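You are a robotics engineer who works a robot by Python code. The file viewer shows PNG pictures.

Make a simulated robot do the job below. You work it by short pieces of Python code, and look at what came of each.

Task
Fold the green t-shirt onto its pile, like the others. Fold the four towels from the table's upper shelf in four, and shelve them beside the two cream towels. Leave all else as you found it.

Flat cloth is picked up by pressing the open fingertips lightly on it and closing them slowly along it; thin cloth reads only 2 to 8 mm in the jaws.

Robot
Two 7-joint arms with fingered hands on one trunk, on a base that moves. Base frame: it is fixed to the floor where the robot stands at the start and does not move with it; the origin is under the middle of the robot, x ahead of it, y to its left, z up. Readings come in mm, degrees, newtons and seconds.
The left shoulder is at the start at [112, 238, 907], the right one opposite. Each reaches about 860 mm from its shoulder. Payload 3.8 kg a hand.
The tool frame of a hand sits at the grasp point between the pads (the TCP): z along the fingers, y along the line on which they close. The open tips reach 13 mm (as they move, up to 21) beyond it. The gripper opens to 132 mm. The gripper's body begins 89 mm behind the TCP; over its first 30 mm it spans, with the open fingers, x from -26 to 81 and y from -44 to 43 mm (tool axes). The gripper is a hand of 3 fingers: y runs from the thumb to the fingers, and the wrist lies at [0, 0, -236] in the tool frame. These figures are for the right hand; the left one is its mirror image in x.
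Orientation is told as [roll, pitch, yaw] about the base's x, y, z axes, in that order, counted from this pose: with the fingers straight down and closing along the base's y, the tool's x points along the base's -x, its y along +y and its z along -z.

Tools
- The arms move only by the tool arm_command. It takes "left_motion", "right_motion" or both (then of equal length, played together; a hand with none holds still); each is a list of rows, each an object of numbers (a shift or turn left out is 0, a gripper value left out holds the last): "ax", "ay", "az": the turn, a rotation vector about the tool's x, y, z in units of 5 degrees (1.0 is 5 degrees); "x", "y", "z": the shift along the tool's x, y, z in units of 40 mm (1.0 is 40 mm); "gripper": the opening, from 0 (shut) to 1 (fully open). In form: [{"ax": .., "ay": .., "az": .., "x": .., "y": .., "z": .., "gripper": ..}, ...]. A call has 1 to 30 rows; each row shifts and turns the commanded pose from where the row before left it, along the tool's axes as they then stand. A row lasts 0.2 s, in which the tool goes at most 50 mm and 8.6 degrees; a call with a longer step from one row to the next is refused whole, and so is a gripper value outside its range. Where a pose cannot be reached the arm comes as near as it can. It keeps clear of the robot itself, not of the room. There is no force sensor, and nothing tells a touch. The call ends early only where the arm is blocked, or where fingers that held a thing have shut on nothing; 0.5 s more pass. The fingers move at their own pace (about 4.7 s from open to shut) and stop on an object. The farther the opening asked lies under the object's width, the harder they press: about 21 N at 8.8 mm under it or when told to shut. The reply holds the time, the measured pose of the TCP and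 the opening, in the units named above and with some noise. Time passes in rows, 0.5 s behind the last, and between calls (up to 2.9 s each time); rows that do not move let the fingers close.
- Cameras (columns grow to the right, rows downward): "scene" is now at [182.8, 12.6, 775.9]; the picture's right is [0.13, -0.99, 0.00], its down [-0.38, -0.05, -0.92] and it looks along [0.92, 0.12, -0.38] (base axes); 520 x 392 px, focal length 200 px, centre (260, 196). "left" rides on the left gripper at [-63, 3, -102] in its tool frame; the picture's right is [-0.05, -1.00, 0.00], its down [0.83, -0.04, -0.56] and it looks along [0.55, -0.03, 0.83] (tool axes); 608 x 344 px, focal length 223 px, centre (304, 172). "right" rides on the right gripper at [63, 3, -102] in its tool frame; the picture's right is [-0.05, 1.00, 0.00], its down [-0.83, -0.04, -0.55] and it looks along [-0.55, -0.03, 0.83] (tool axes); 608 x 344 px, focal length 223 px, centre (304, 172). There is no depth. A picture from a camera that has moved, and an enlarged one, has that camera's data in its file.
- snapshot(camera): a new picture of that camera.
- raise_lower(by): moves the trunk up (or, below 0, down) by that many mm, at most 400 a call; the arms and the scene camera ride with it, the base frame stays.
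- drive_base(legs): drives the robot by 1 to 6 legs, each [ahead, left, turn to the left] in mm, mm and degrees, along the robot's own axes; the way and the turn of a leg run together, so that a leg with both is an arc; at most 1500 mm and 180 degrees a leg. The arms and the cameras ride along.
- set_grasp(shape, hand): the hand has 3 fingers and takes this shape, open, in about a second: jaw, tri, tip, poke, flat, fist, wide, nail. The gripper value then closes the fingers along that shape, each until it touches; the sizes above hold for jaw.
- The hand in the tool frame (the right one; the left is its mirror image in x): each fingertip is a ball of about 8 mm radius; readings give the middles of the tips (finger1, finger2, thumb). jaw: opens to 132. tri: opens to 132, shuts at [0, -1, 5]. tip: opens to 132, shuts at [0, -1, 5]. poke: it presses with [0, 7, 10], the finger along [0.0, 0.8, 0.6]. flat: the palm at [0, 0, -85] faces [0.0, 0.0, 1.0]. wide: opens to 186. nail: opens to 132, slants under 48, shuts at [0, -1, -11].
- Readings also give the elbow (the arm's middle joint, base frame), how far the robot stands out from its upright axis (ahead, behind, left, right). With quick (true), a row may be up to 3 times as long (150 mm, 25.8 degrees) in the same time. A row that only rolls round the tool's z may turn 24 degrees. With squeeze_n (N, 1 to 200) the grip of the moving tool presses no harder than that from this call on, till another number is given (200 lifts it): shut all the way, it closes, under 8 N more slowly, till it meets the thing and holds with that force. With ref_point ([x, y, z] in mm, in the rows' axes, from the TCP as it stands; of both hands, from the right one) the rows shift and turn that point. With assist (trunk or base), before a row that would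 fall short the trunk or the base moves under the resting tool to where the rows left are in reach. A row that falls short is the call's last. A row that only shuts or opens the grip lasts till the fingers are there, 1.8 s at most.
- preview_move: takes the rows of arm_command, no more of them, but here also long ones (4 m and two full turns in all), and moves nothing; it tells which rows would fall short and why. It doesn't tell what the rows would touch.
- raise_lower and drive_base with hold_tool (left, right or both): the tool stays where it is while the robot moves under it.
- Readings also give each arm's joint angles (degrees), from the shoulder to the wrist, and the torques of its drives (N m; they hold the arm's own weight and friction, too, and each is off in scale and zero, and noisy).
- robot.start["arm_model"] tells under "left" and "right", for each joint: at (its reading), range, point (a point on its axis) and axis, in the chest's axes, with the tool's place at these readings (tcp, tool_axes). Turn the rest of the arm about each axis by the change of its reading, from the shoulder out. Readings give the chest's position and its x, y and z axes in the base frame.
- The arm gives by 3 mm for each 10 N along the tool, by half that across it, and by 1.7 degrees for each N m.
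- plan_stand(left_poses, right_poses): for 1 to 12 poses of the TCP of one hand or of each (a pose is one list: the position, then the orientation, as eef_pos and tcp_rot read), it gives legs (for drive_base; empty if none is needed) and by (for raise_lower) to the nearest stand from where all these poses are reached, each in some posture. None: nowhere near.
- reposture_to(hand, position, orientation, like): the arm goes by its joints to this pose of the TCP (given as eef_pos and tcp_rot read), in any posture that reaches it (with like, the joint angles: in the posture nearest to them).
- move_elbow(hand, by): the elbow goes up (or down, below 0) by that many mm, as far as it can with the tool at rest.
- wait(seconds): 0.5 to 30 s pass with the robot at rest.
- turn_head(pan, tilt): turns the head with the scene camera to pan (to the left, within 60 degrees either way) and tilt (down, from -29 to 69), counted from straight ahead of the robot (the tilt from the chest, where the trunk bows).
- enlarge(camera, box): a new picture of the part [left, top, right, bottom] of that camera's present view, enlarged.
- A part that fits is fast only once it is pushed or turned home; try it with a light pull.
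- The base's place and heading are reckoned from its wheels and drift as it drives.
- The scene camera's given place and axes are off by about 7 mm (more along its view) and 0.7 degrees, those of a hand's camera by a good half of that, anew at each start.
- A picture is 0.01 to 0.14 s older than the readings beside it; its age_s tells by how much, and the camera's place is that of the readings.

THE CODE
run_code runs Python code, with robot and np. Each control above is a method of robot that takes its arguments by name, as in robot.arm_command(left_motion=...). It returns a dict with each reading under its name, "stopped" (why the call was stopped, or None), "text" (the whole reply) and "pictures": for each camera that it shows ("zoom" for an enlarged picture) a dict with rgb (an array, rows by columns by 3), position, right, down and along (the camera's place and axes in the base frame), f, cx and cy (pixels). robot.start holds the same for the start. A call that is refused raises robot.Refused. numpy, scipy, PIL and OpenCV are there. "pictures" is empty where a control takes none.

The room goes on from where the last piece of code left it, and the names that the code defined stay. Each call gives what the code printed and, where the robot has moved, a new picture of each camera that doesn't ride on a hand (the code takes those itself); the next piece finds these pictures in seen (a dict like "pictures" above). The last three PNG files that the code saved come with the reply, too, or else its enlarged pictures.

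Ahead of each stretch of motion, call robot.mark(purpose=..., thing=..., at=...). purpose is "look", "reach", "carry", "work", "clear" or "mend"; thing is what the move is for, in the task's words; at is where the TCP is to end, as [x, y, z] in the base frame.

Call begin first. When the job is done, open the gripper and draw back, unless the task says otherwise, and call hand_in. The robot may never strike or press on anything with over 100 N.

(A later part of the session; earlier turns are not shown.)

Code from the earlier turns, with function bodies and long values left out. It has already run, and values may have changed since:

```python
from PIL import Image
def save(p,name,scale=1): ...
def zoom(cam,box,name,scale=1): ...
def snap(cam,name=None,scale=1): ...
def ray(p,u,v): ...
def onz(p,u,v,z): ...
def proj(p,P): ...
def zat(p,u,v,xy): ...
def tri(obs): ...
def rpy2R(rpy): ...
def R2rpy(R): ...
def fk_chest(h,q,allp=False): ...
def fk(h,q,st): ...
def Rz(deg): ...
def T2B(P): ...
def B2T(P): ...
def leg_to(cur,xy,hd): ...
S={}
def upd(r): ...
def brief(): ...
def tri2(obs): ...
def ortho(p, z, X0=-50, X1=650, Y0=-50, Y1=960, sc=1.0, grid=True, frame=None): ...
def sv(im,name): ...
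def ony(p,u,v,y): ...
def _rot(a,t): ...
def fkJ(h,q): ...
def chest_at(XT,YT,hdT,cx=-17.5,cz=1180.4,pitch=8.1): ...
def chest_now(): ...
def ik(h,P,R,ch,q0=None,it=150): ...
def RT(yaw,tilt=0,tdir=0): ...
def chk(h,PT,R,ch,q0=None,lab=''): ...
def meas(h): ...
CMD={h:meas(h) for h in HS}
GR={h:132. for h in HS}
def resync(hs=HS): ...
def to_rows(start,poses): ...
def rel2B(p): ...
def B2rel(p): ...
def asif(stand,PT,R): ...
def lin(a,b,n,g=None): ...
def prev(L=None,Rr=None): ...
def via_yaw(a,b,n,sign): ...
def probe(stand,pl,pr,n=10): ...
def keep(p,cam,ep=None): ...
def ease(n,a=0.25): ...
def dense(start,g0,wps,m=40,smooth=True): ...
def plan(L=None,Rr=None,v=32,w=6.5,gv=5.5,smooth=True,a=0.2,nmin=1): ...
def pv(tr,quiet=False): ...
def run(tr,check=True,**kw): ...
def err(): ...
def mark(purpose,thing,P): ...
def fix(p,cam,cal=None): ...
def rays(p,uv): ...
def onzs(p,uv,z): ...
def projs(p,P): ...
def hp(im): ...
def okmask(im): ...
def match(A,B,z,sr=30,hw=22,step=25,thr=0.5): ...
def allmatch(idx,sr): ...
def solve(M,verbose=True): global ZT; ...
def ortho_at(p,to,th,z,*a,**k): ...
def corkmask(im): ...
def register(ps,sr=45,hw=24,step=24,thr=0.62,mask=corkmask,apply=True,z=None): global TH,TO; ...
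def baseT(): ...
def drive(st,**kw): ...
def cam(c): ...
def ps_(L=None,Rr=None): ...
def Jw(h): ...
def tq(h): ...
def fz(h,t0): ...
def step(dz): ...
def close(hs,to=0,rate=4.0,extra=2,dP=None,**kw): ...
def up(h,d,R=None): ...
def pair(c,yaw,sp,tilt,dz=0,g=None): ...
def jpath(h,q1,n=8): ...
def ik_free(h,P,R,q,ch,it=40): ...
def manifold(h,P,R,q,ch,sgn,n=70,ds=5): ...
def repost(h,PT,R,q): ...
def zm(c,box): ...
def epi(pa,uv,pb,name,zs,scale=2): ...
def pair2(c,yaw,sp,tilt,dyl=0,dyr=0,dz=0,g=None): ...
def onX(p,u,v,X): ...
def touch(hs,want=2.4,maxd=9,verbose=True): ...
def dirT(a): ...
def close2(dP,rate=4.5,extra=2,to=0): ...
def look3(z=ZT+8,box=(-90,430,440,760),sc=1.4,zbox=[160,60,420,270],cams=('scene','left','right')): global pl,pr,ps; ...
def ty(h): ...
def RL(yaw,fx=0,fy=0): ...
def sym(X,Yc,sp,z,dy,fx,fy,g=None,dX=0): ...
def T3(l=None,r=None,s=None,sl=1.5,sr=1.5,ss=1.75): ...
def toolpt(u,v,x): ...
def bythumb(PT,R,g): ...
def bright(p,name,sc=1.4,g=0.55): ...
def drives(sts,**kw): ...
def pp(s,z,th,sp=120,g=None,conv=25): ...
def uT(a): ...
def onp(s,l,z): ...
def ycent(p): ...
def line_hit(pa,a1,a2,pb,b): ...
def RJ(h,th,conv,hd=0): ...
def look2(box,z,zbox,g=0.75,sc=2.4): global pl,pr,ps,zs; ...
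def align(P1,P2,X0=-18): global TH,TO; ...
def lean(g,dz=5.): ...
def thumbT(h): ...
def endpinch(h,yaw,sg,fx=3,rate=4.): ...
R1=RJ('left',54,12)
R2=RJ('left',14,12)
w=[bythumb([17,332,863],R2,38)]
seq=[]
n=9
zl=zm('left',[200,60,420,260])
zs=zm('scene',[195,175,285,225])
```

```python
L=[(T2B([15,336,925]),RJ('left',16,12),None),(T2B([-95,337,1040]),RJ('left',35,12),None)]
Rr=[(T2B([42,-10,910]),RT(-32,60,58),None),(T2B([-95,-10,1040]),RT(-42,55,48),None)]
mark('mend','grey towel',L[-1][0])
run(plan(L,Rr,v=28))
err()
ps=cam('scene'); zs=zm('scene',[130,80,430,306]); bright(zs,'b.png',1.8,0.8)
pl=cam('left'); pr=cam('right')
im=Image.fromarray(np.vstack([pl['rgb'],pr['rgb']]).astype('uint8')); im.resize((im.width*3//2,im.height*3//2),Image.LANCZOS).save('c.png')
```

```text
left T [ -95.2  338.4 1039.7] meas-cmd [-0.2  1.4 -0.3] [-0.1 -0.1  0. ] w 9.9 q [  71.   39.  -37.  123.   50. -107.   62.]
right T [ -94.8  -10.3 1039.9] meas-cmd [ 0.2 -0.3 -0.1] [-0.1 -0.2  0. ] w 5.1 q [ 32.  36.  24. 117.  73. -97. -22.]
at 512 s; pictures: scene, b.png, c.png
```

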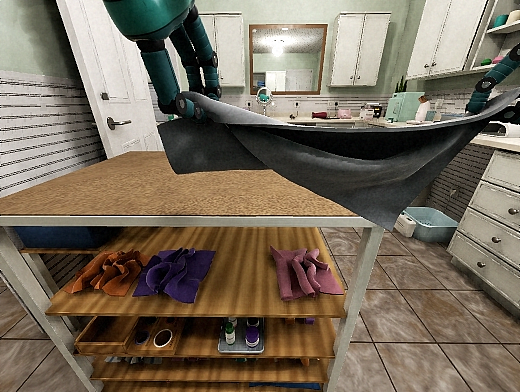

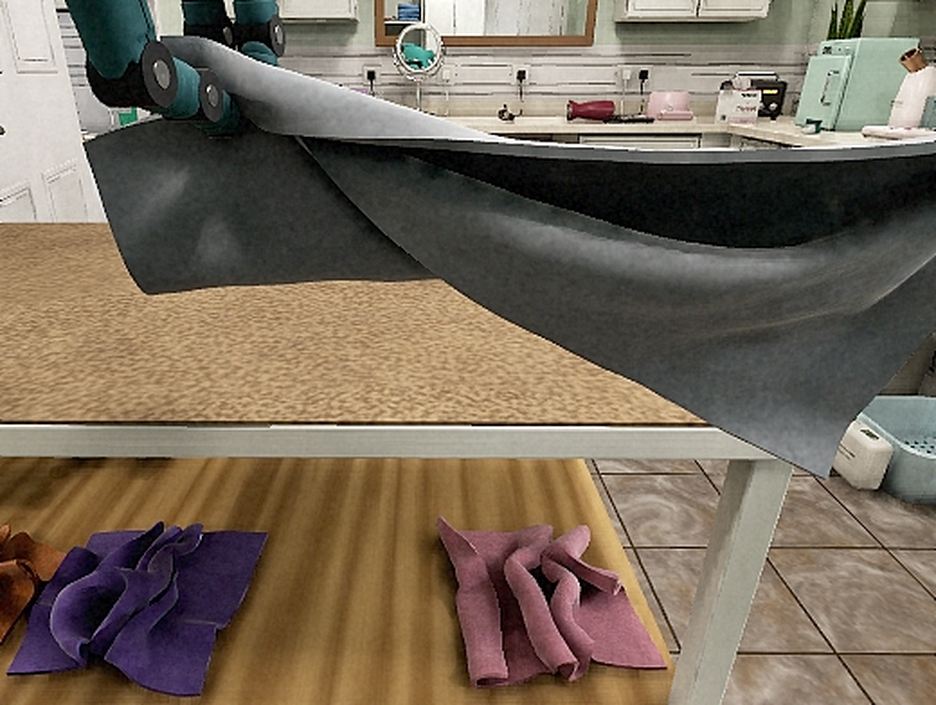

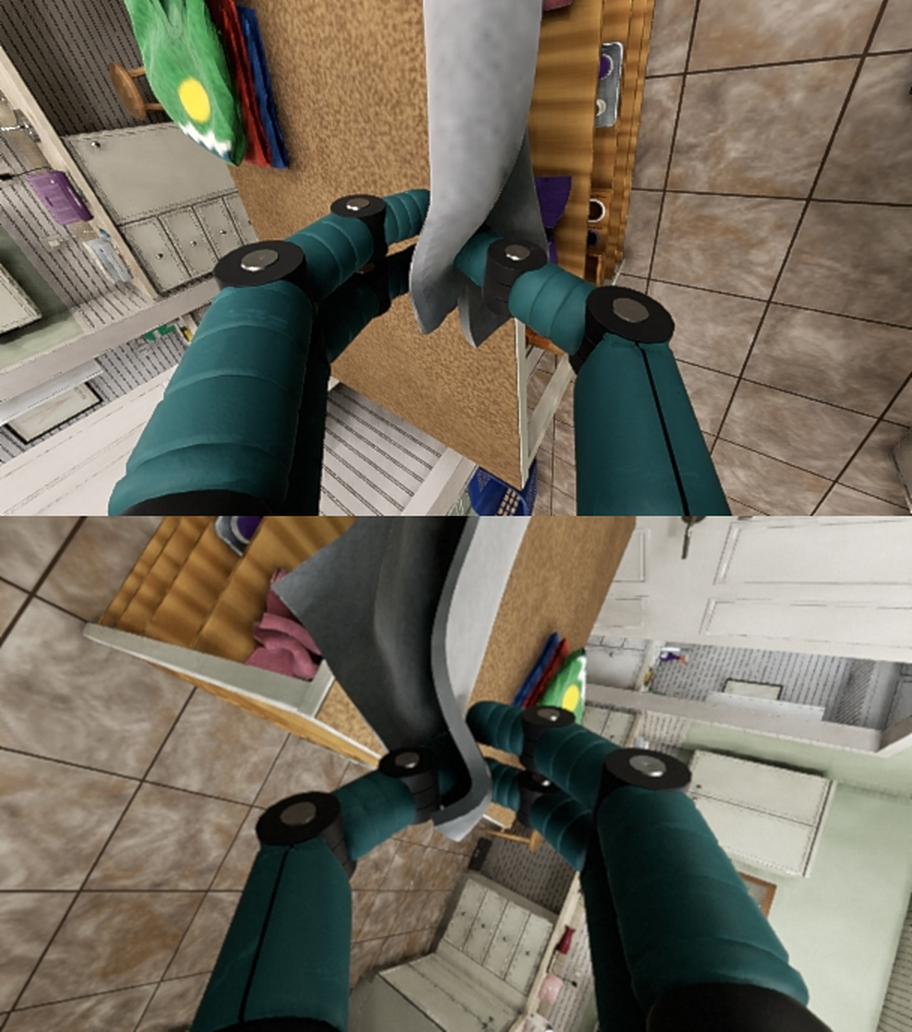

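```python
zs=zm('scene',[150,75,280,175]); bright(zs,'b.png',2.0,0.5)
zl=zm('left',[230,80,410,250]); bright(zl,'a.png',2.0,0.6)
print(proj(pr,CMD['left'][0]))
```

```text
[ 492.95 -250.83]
at 512 s; pictures: b.png, a.png
```

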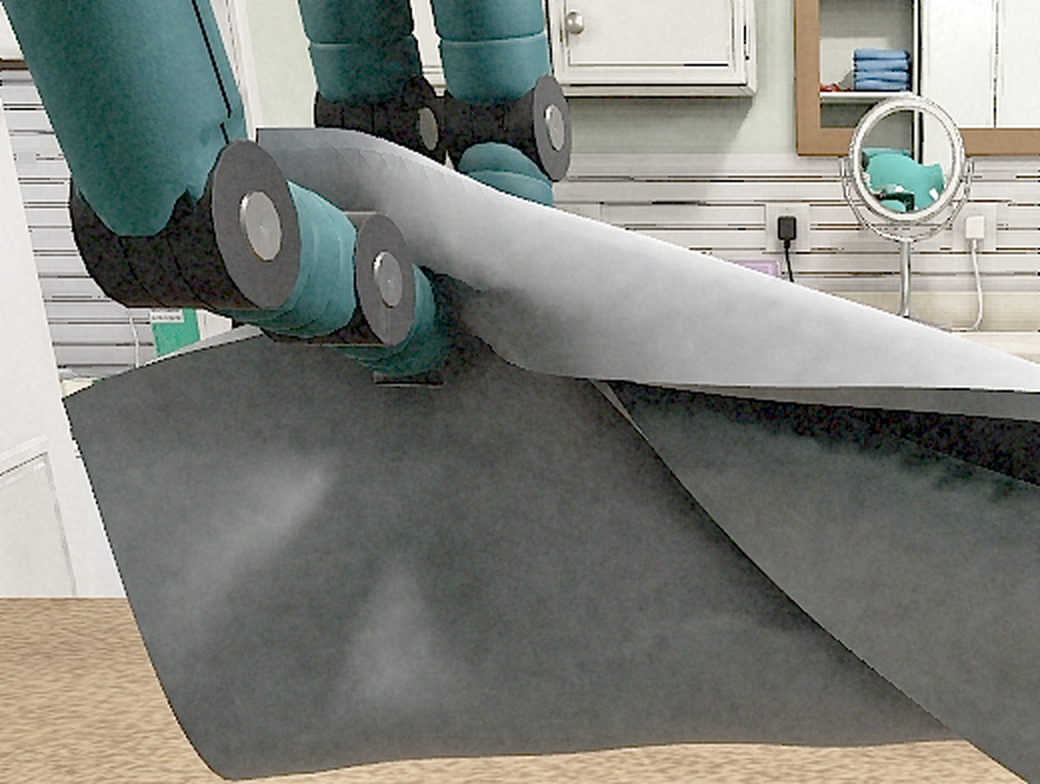

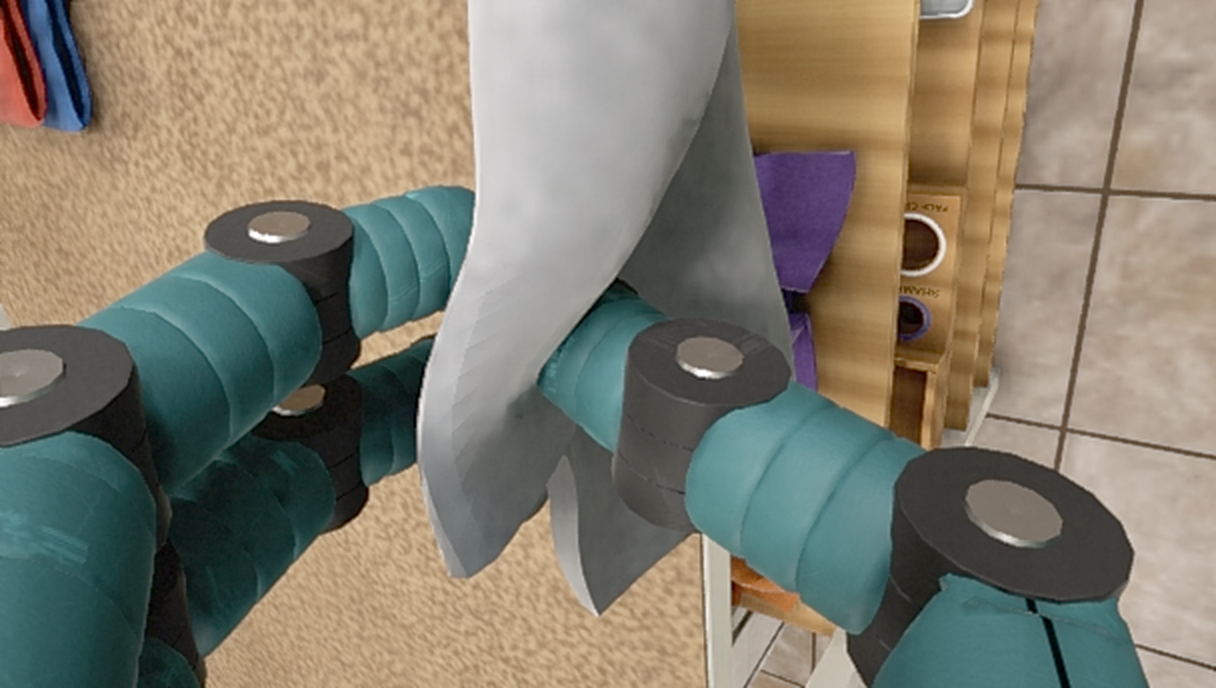

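```python
L=[(T2B([70,337,985]),RJ('left',42,12),None),(T2B([55,337,935]),RJ('left',52,12),None),(T2B([0,337,905]),RJ('left',60,12),None)]
Rr=[(T2B([60,0,990]),RT(-42,58,48),None),(T2B([50,2,945]),RT(-40,58,50),None),(T2B([10,4,920]),RT(-38,60,52),None)]
mark('mend','grey towel',L[-1][0])
run(plan(L,Rr,v=26))
err()
zs=zm('scene',[170,140,410,260]); bright(zs,'b.png',2.0,0.6)
zl=zm('left',[230,80,410,250]); bright(zl,'a.png',1.6,0.6)
```

```text
left T [ -0.3 337.5 905.6] meas-cmd [-0.3  0.5  0.6] [-0.  -0.1 -0.1] w 8.8 q [ 50.  37. -49. 111.   4. -68.  61.]
right T [  9.9   3.4 919.6] meas-cmd [-0.1 -0.6 -0.4] [0.  0.1 0.1] w 5.1 q [ 36.  28.  16.  87.  70. -80. -50.]
at 515 s; pictures: scene, b.png, a.png
```

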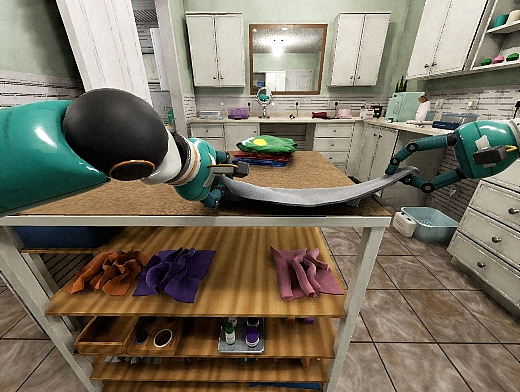

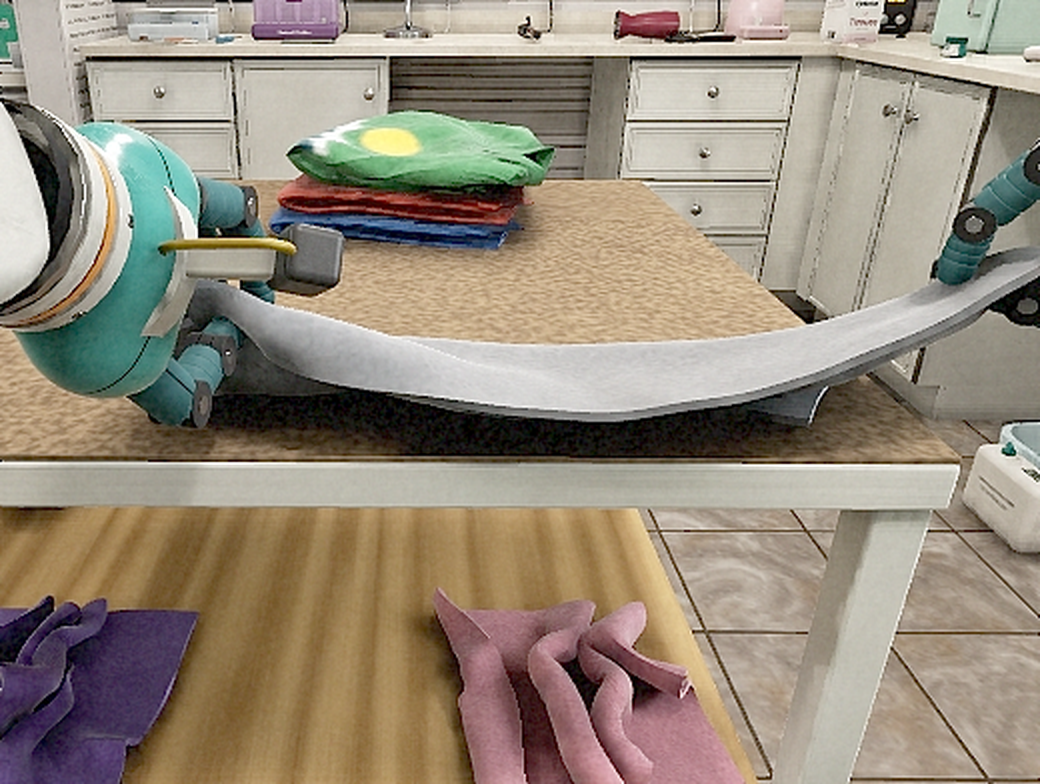

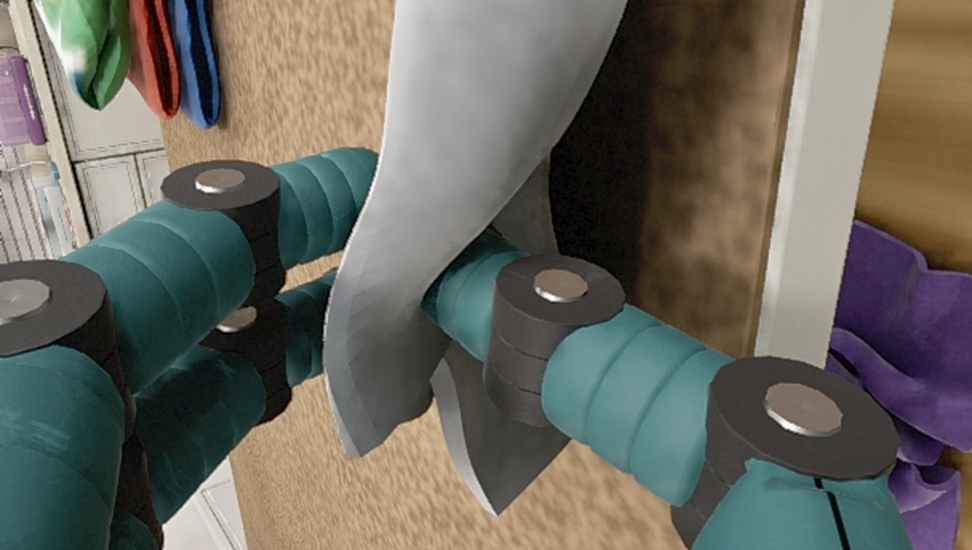

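```python
run(plan([(T2B([-2,335,890]),RJ('left',60,12),None)],[(T2B([12,4,885]),RT(-38,60,52),None)],v=18))
R=CMD['left'][1]
P0=CMD['left'][0]
seq=[(P0+R@np.array([0,d,0]),R,g) for d,g in((2,14),(5,19),(5,19),(5,19))]
run({'left':seq},check=False)
err()
zs=zm('scene',[185,160,285,230]); bright(zs,'b.png',1.8,0.5)
zl=zm('left',[230,80,410,250]); bright(zl,'a.png',1.6,0.6)
```

```text
left T [  0.1 335.2 894.5] meas-cmd [-0.3  0.7  0.2] [-0.1  0.  -0.1] w 21.1 q [ 50.  37. -50. 110.   3. -67.  62.]
right T [ 12.2   3.6 884.8] meas-cmd [ 0.2 -0.4 -0.2] [0.  0.1 0.1] w 5.1 q [ 34.  26.  15.  83.  70. -78. -55.]
at 518 s; pictures: scene, b.png, a.png
```

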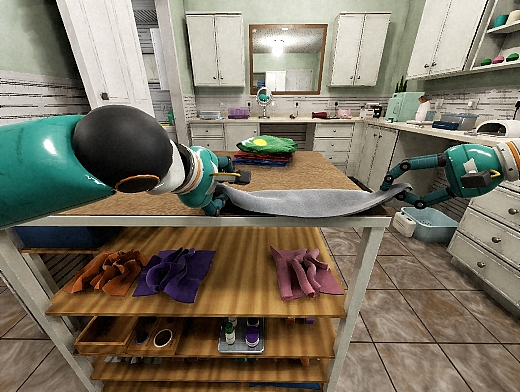

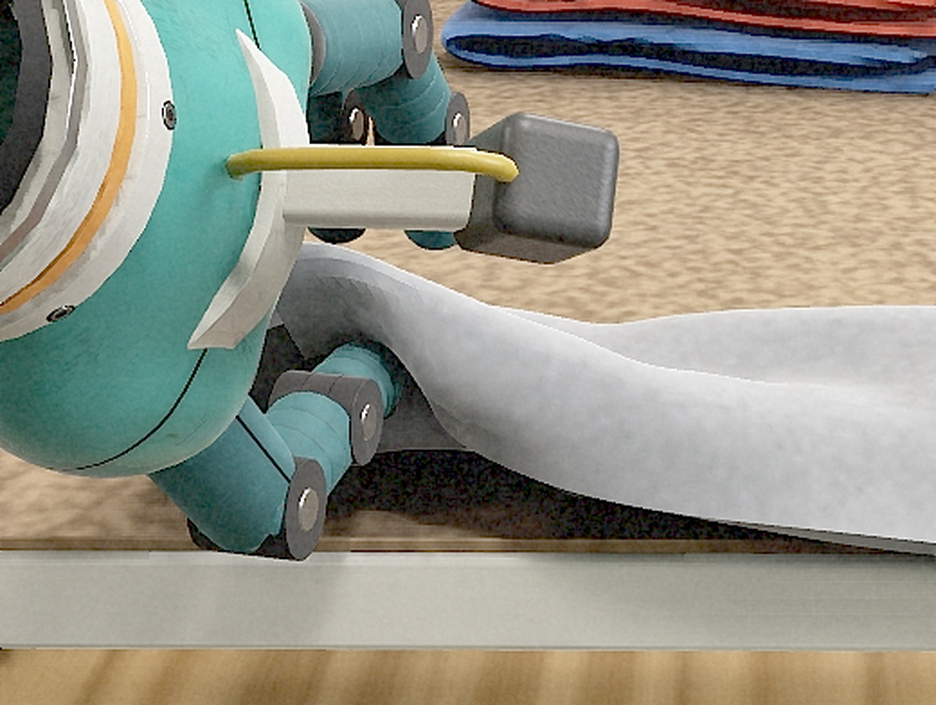

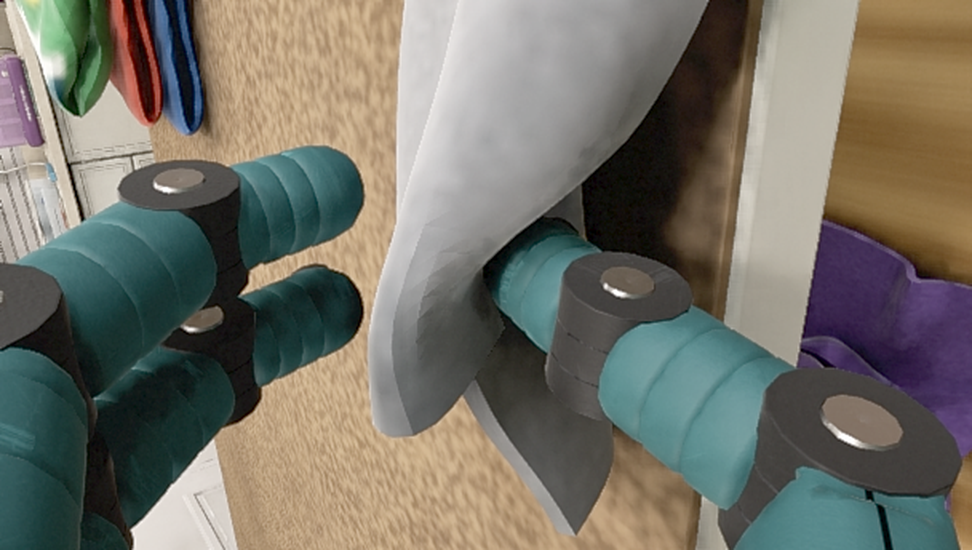

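```python
zl=zm('left',[290,125,390,250]); bright(zl,'a.png',2.2,0.45)
zs=zm('scene',[205,185,245,212]); bright(zs,'b.png',1.8,0.4)
```

```text
at 518 s; pictures: a.png, b.png
```

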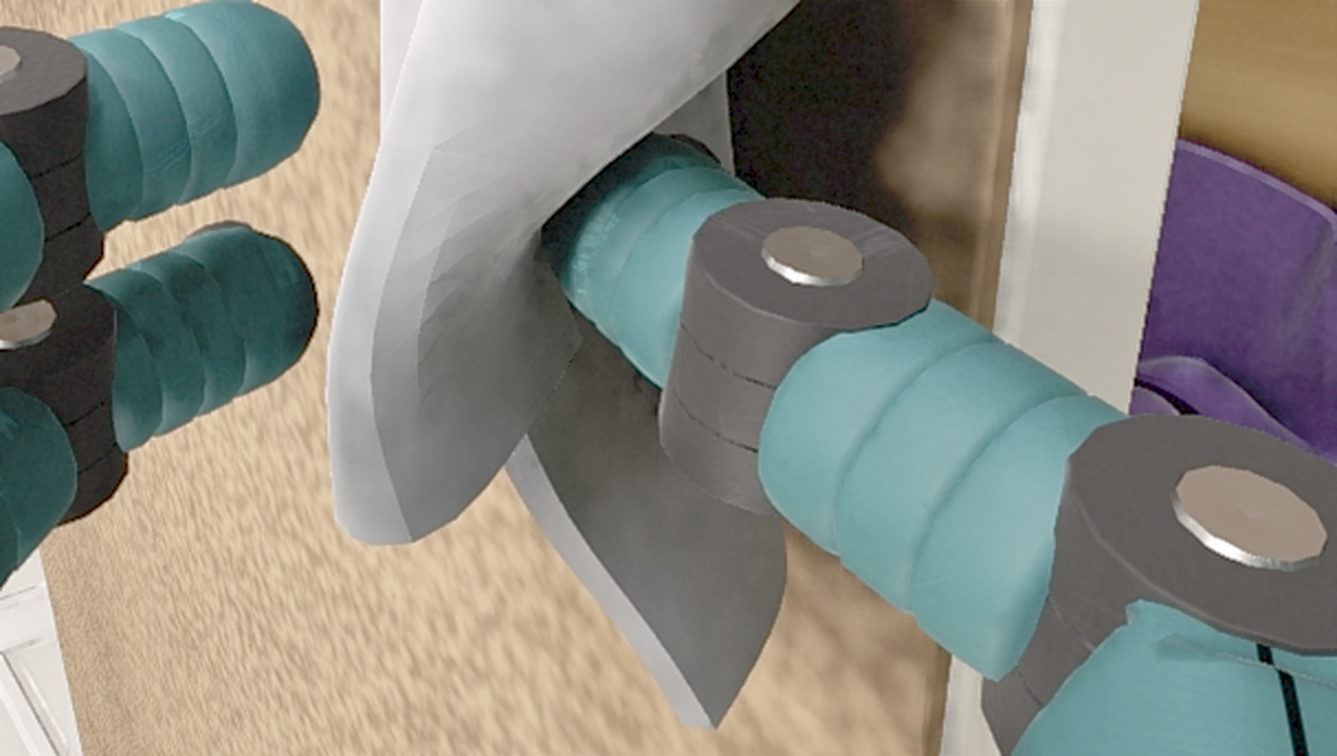

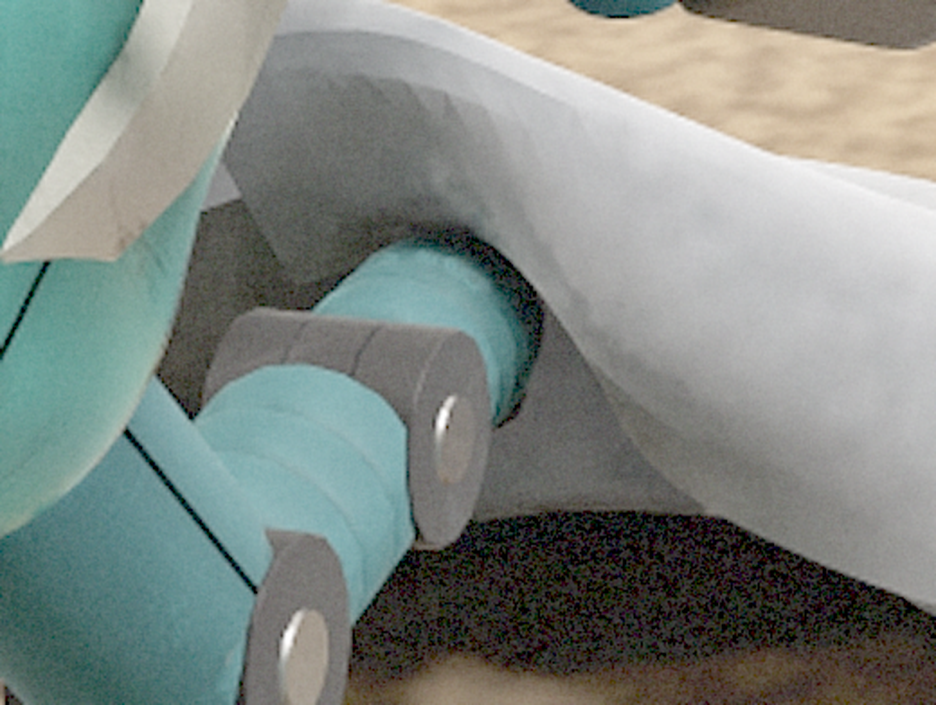

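```python
p=thumbT('left'); print(p)
run(plan(L=[bythumb(p+[-20,0,-10],RJ('left',62,12),34)],v=8,gv=4))
err()
zs=zm('scene',[185,160,285,230]); bright(zs,'b.png',1.8,0.5)
zl=zm('left',[230,80,410,250]); bright(zl,'a.png',1.6,0.6)
```

```text
[ -5.21 335.68 876.31]
left T [-17.1 334.4 891. ] meas-cmd [-0.4  0.5 -0.1] [-0.  -0.1 -0.1] w 34.3 q [ 46.  37. -51. 113.  -2. -67.  63.]
right T [ 12.2   3.6 884.8] meas-cmd [ 0.2 -0.4 -0.2] [0.  0.1 0.1] w 5.1 q [ 34.  26.  15.  83.  70. -78. -55.]
at 519 s; pictures: scene, b.png, a.png
```

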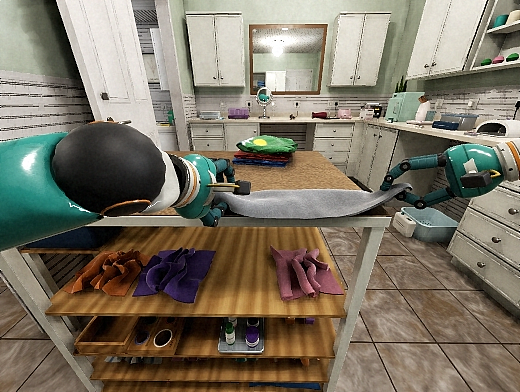

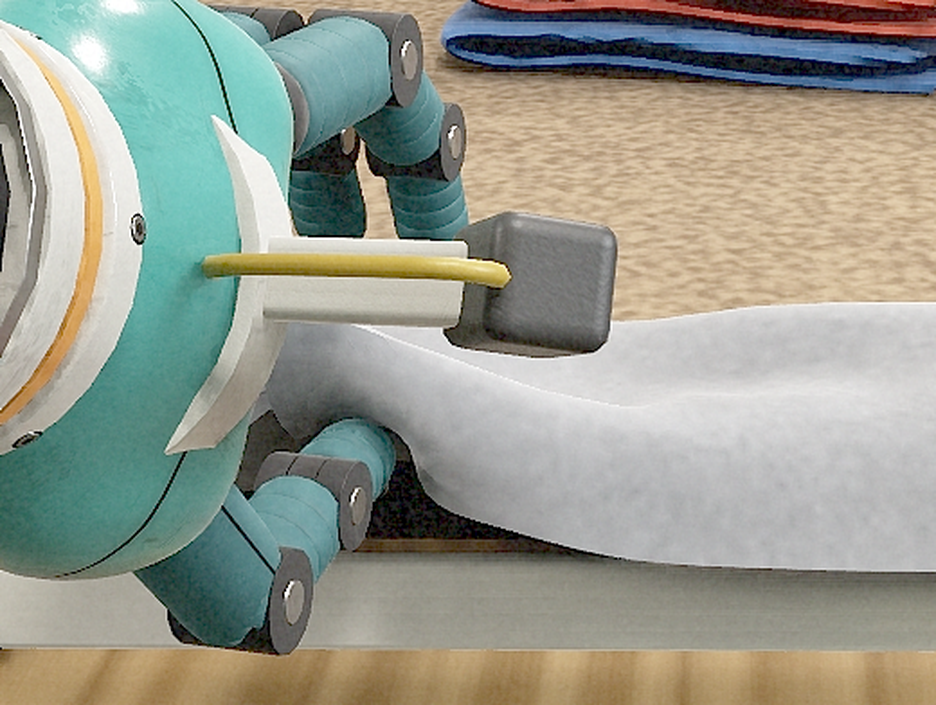

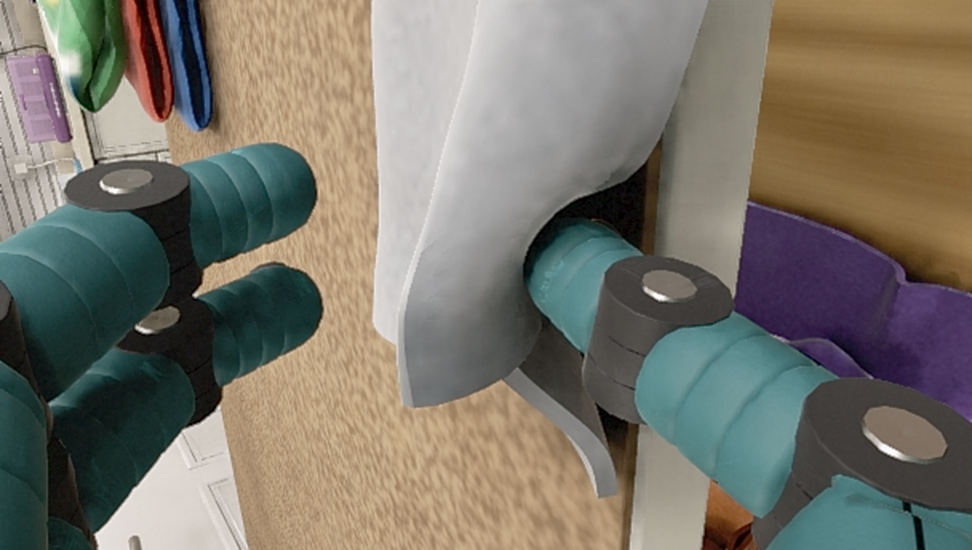

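```python
p=thumbT('left'); print(p)
run(plan(L=[bythumb(p+[-20,0,-8],RJ('left',62,12),40),bythumb(p+[-36,0,-26],RJ('left',62,12),46)],v=10,gv=4))
err()
zs=zm('scene',[185,170,305,250]); bright(zs,'b.png',1.8,0.5)
zl=zm('left',[230,60,410,250]); bright(zl,'a.png',1.6,0.6)
```

```text
[-25.21 335.68 866.31]
left T [-49.8 333.7 870.3] meas-cmd [ 0.1  0.4 -0.1] [-0.2 -0.1 -0.1] w 45.2 q [ 42.  37. -53. 117.  -7. -68.  66.]
right T [ 12.3   3.6 885. ] meas-cmd [ 0.3 -0.4  0. ] [0.  0.1 0.1] w 5.1 q [ 34.  26.  16.  83.  70. -78. -55.]
at 521 s; pictures: scene, b.png, a.png
```

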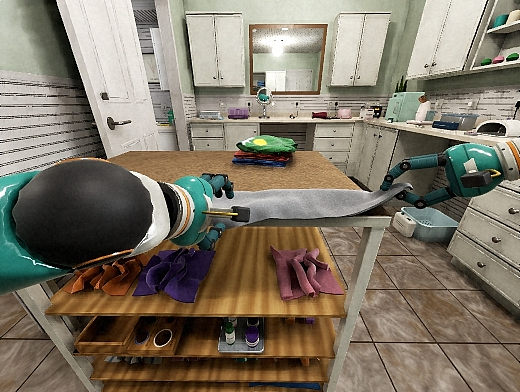

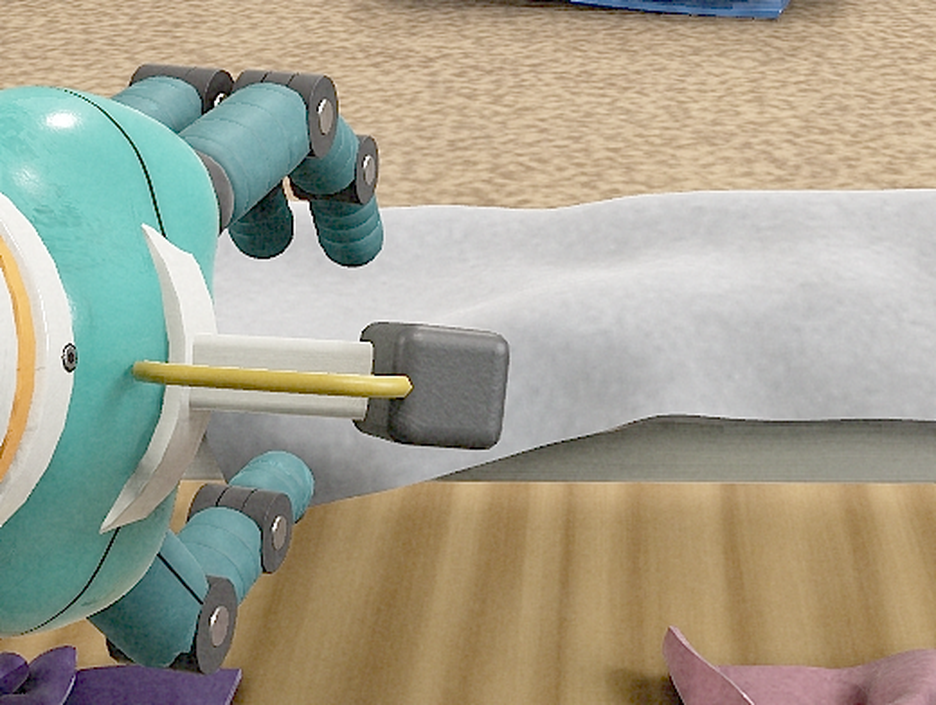

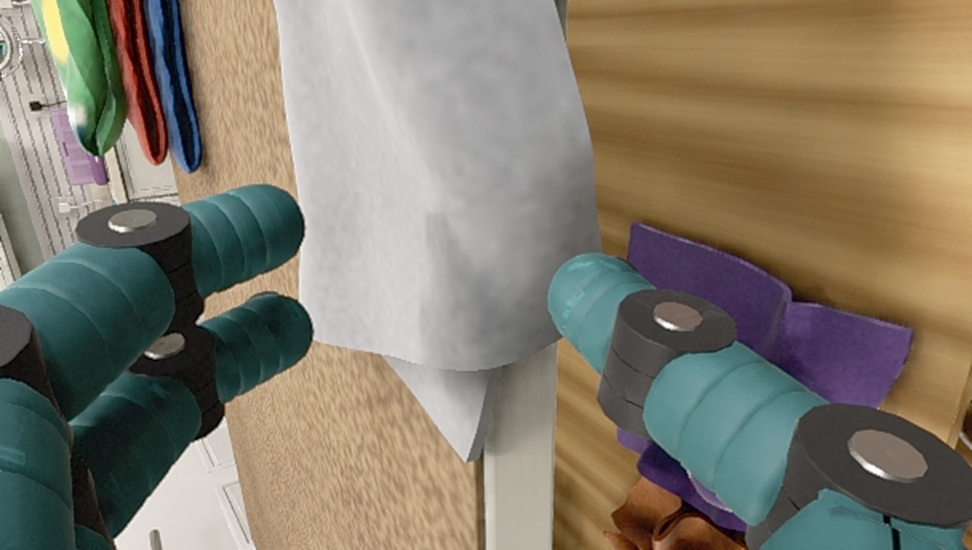

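```python
for nm,(u,v) in {'edge310':(315,500),'edge440':(440,478),'edge660':(660,416),'left':(222,468)}.items():
    print(nm,[np.round(onX(zs,u/1.8,v/1.8,X)) for X in (-20,-30,-40,-50)])
for nm,(u,v) in {'edge':(600,245),'leftedge':(555,340),'leftedge2':(480,370),'flapcorner':(470,460),'flapedge':(495,372),'tableedge':(484,500),'bandlow':(556,500)}.items():
    print(nm,[np.round(onX(zl,u/1.6,v/1.6,X)) for X in (-10,-20,-30,-40,-50)])
pr=cam('right'); bright(pr,'c.png',1.6,0.6); print(B2T(pr['position']),B2T(zl['position']))
print(proj(pr,T2B([-35,335,815])))
```

```text
edge310 [array([-20., 342., 807.]), array([-30., 340., 814.]), array([-40., 337., 821.]), array([-50., 335., 827.])]
edge440 [array([-20., 307., 814.]), array([-30., 306., 821.]), array([-40., 305., 827.]), array([-50., 304., 834.])]
edge660 [array([-20., 249., 834.]), array([-30., 249., 840.]), array([-40., 250., 846.]), array([-50., 250., 852.])]
left [array([-20., 366., 817.]), array([-30., 363., 824.]), array([-40., 360., 830.]), array([-50., 358., 837.])]
edge [array([-10., 349., 797.]), array([-20., 345., 806.]), array([-30., 341., 815.]), array([-40., 337., 824.]), array([-50., 333., 833.])]
leftedge [array([-10., 376., 812.]), array([-20., 370., 820.]), array([-30., 364., 828.]), array([-40., 358., 836.]), array([-50., 352., 844.])]
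leftedge2 [array([-10., 378., 838.]), array([-20., 372., 844.]), array([-30., 366., 850.]), array([-40., 360., 856.]), array([-50., 353., 862.])]
flapcorner [array([-10., 407., 841.]), array([-20., 399., 847.]), array([-30., 391., 853.]), array([-40., 382., 859.]), array([-50., 374., 864.])]
flapedge [array([-10., 380., 833.]), array([-20., 374., 839.]), array([-30., 368., 845.]), array([-40., 361., 852.]), array([-50., 355., 858.])]
tableedge [array([-10., 424., 837.]), array([-20., 414., 843.]), array([-30., 405., 849.]), array([-40., 395., 855.]), array([-50., 386., 861.])]
bandlow [array([-10., 436., 809.]), array([-20., 425., 817.]), array([-30., 415., 825.]), array([-40., 404., 833.]), array([-50., 394., 841.])]
[-97.01 -29.98 938.51] [-146.07  293.25  919.7 ]
[ 363.73 -225.84]
at 521 s; pictures: c.png
```

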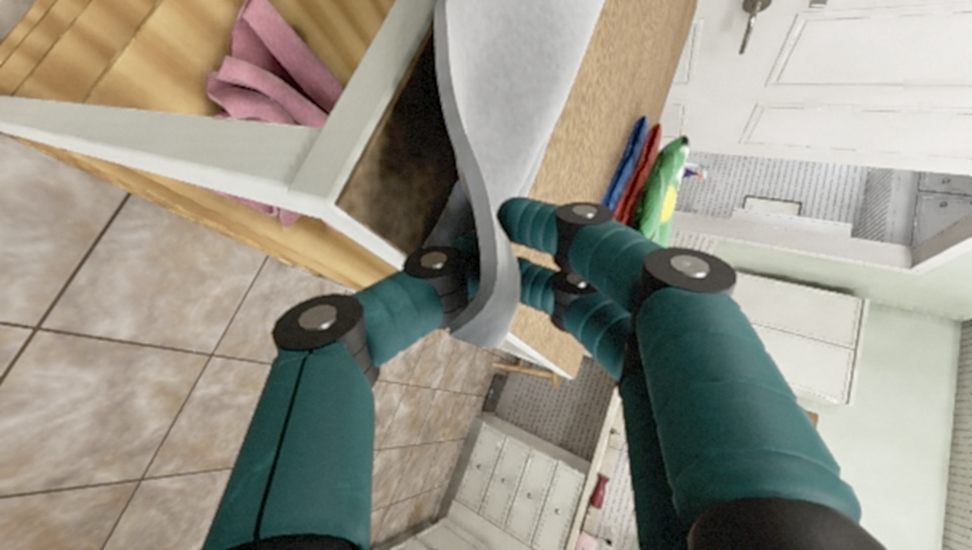

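```python
R=RJ('left',70,12)
w=[bythumb([-58,322,812],R,60),bythumb([-30,306,803],R,64),bythumb([-26,312,820],R,60),bythumb([-28,332,836],R,52),bythumb([-36,340,858],R,44)]
mark('mend','grey towel',w[-1][0])
run(plan(L=w,v=13,gv=4.5))
err()
zs=zm('scene',[185,170,305,250]); bright(zs,'b.png',1.8,0.5)
zl=zm('left',[230,60,410,250]); bright(zl,'a.png',1.8,0.5)
```

```text
left T [-29.5 338.8 888.4] meas-cmd [-0.2  0.2 -0.1] [-0.3  0.1  0. ] w 43.5 q [ 41.  37. -52. 114. -16. -62.  68.]
right T [ 12.2   3.6 884.7] meas-cmd [ 0.2 -0.4 -0.3] [0.  0.1 0.1] w 5.1 q [ 34.  26.  16.  83.  70. -78. -55.]
at 524 s; pictures: scene, b.png, a.png
```

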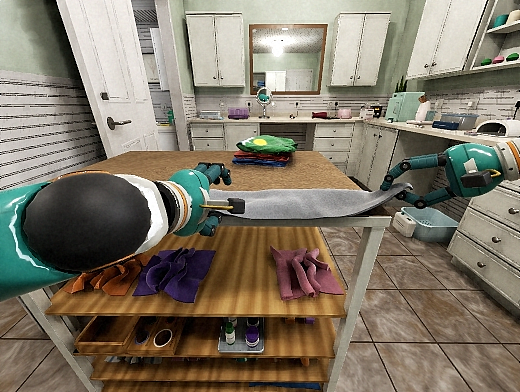

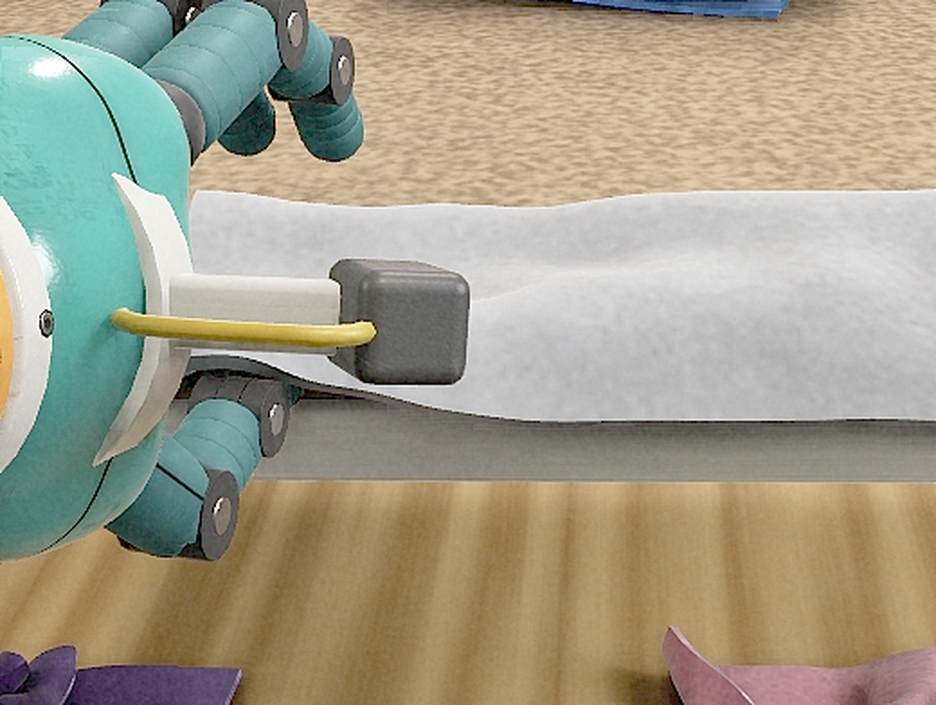

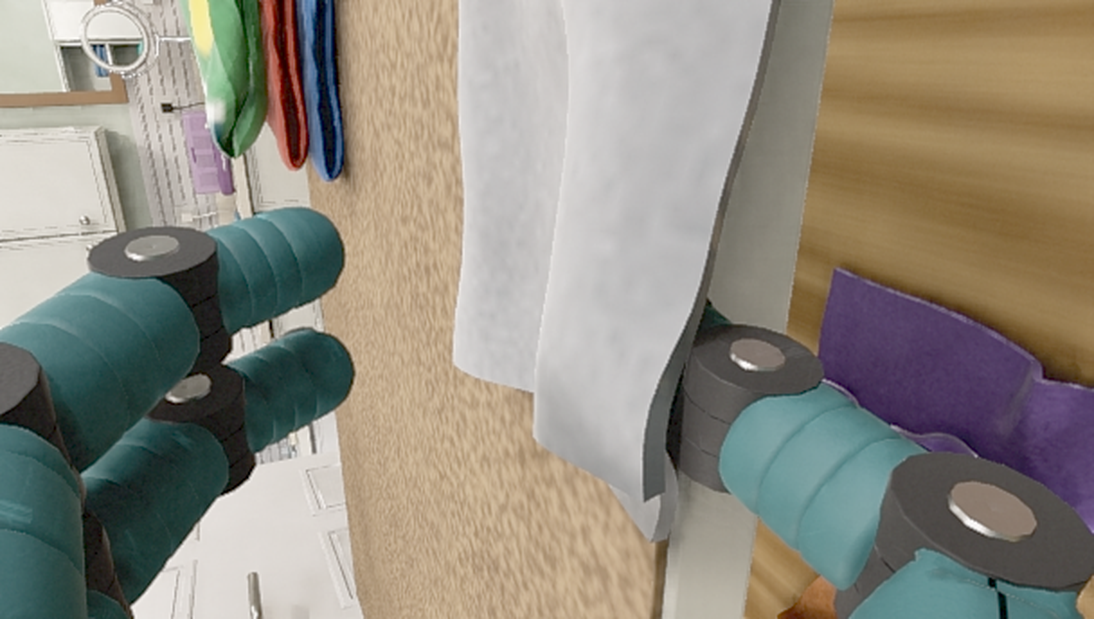

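```python
p0=thumbT('left'); p1=np.array([-30,338,844.]); g0=GR['left']; n=11; seq=[]
for i in range(n+2):
    f=min(1,(i+1)/n); g=g0*(1-f); ge=max(g,4); f2=min(1,(i+1)/8)
    P,R,_=bythumb(p0+(p1-p0)*f2,RJ('left',70-35*f2,12),ge); seq.append((P,R,g))
run({'left':seq},check=False)
err(); print(S['left_fingertips'])
zs=zm('scene',[185,170,305,250]); bright(zs,'b.png',1.8,0.5)
zl=zm('left',[230,60,410,250]); bright(zl,'a.png',1.8,0.5)
```

```text
left T [-22.8 336.3 855.5] meas-cmd [ 0.6 -0.3  1.9] [-0.5 -0.2 -0.1] w 10.2 q [ 57.  35. -49. 102.  31. -80.  53.]
right T [ 12.1   3.5 884.4] meas-cmd [ 0.1 -0.5 -0.6] [0.  0.1 0.1] w 5.1 q [ 34.  26.  16.  83.  70. -78. -55.]
[[-12.6, 10.5, 3.4], [12.4, 9.1, 3.9], [-0.3, -8.2, 1.2]]
at 527 s; pictures: scene, b.png, a.png
```

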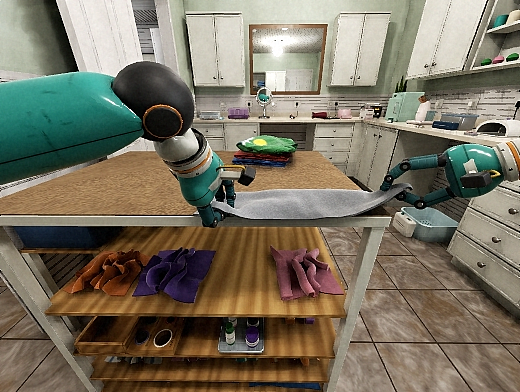

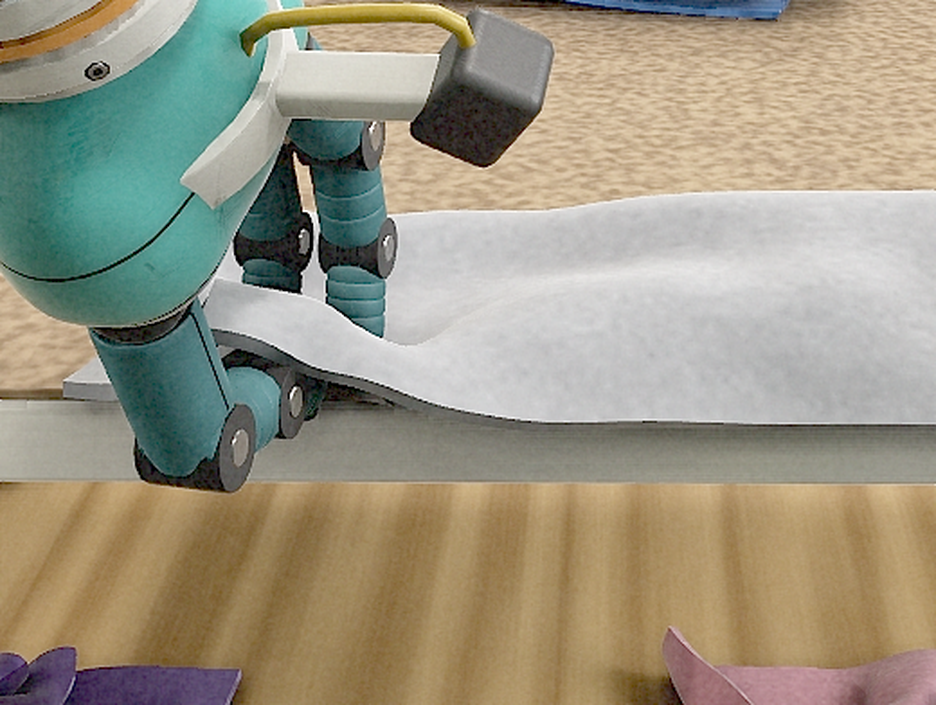

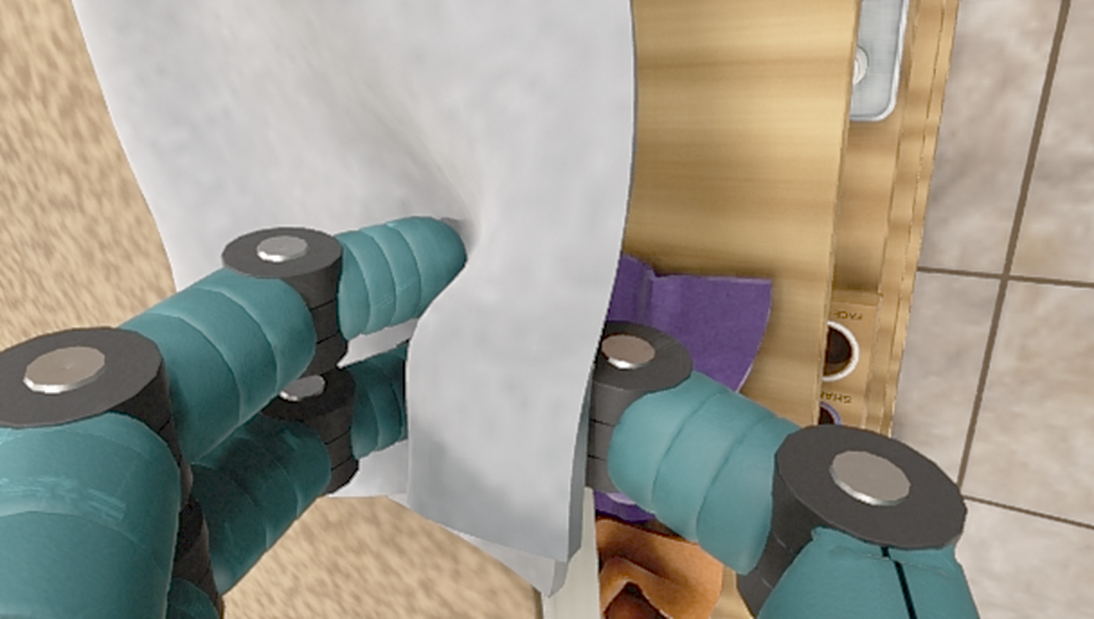

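```python
L=[(T2B([-35,337,920]),RJ('left',35,12),None),(T2B([-95,338,1030]),RJ('left',38,12),None)]
Rr=[(T2B([-20,-2,930]),RT(-40,58,50),None),(T2B([-95,-12,1030]),RT(-42,55,48),None)]
mark('mend','grey towel',L[-1][0])
run(plan(L,Rr,v=26))
err()
ps=cam('scene'); zs=zm('scene',[130,70,520,330]); bright(zs,'b.png',1.8,0.7)
pl=cam('left'); pr=cam('right')
im=Image.fromarray(np.vstack([pl['rgb'],pr['rgb']]).astype('uint8')); im.resize((im.width*3//2,im.height*3//2),Image.LANCZOS).save('c.png')
```

```text
left T [ -95.2  338.4 1030.6] meas-cmd [-0.2  0.4  0.6] [-0.1  0.   0.1] w 9.5 q [  71.   42.  -41.  125.   47. -103.   65.]
right T [ -95.1  -12.  1030.3] meas-cmd [-0.1 -0.   0.3] [0.2 0.  0. ] w 5.1 q [ 30.  36.  24. 117.  74. -95. -23.]
at 530 s; pictures: scene, b.png, c.png
```

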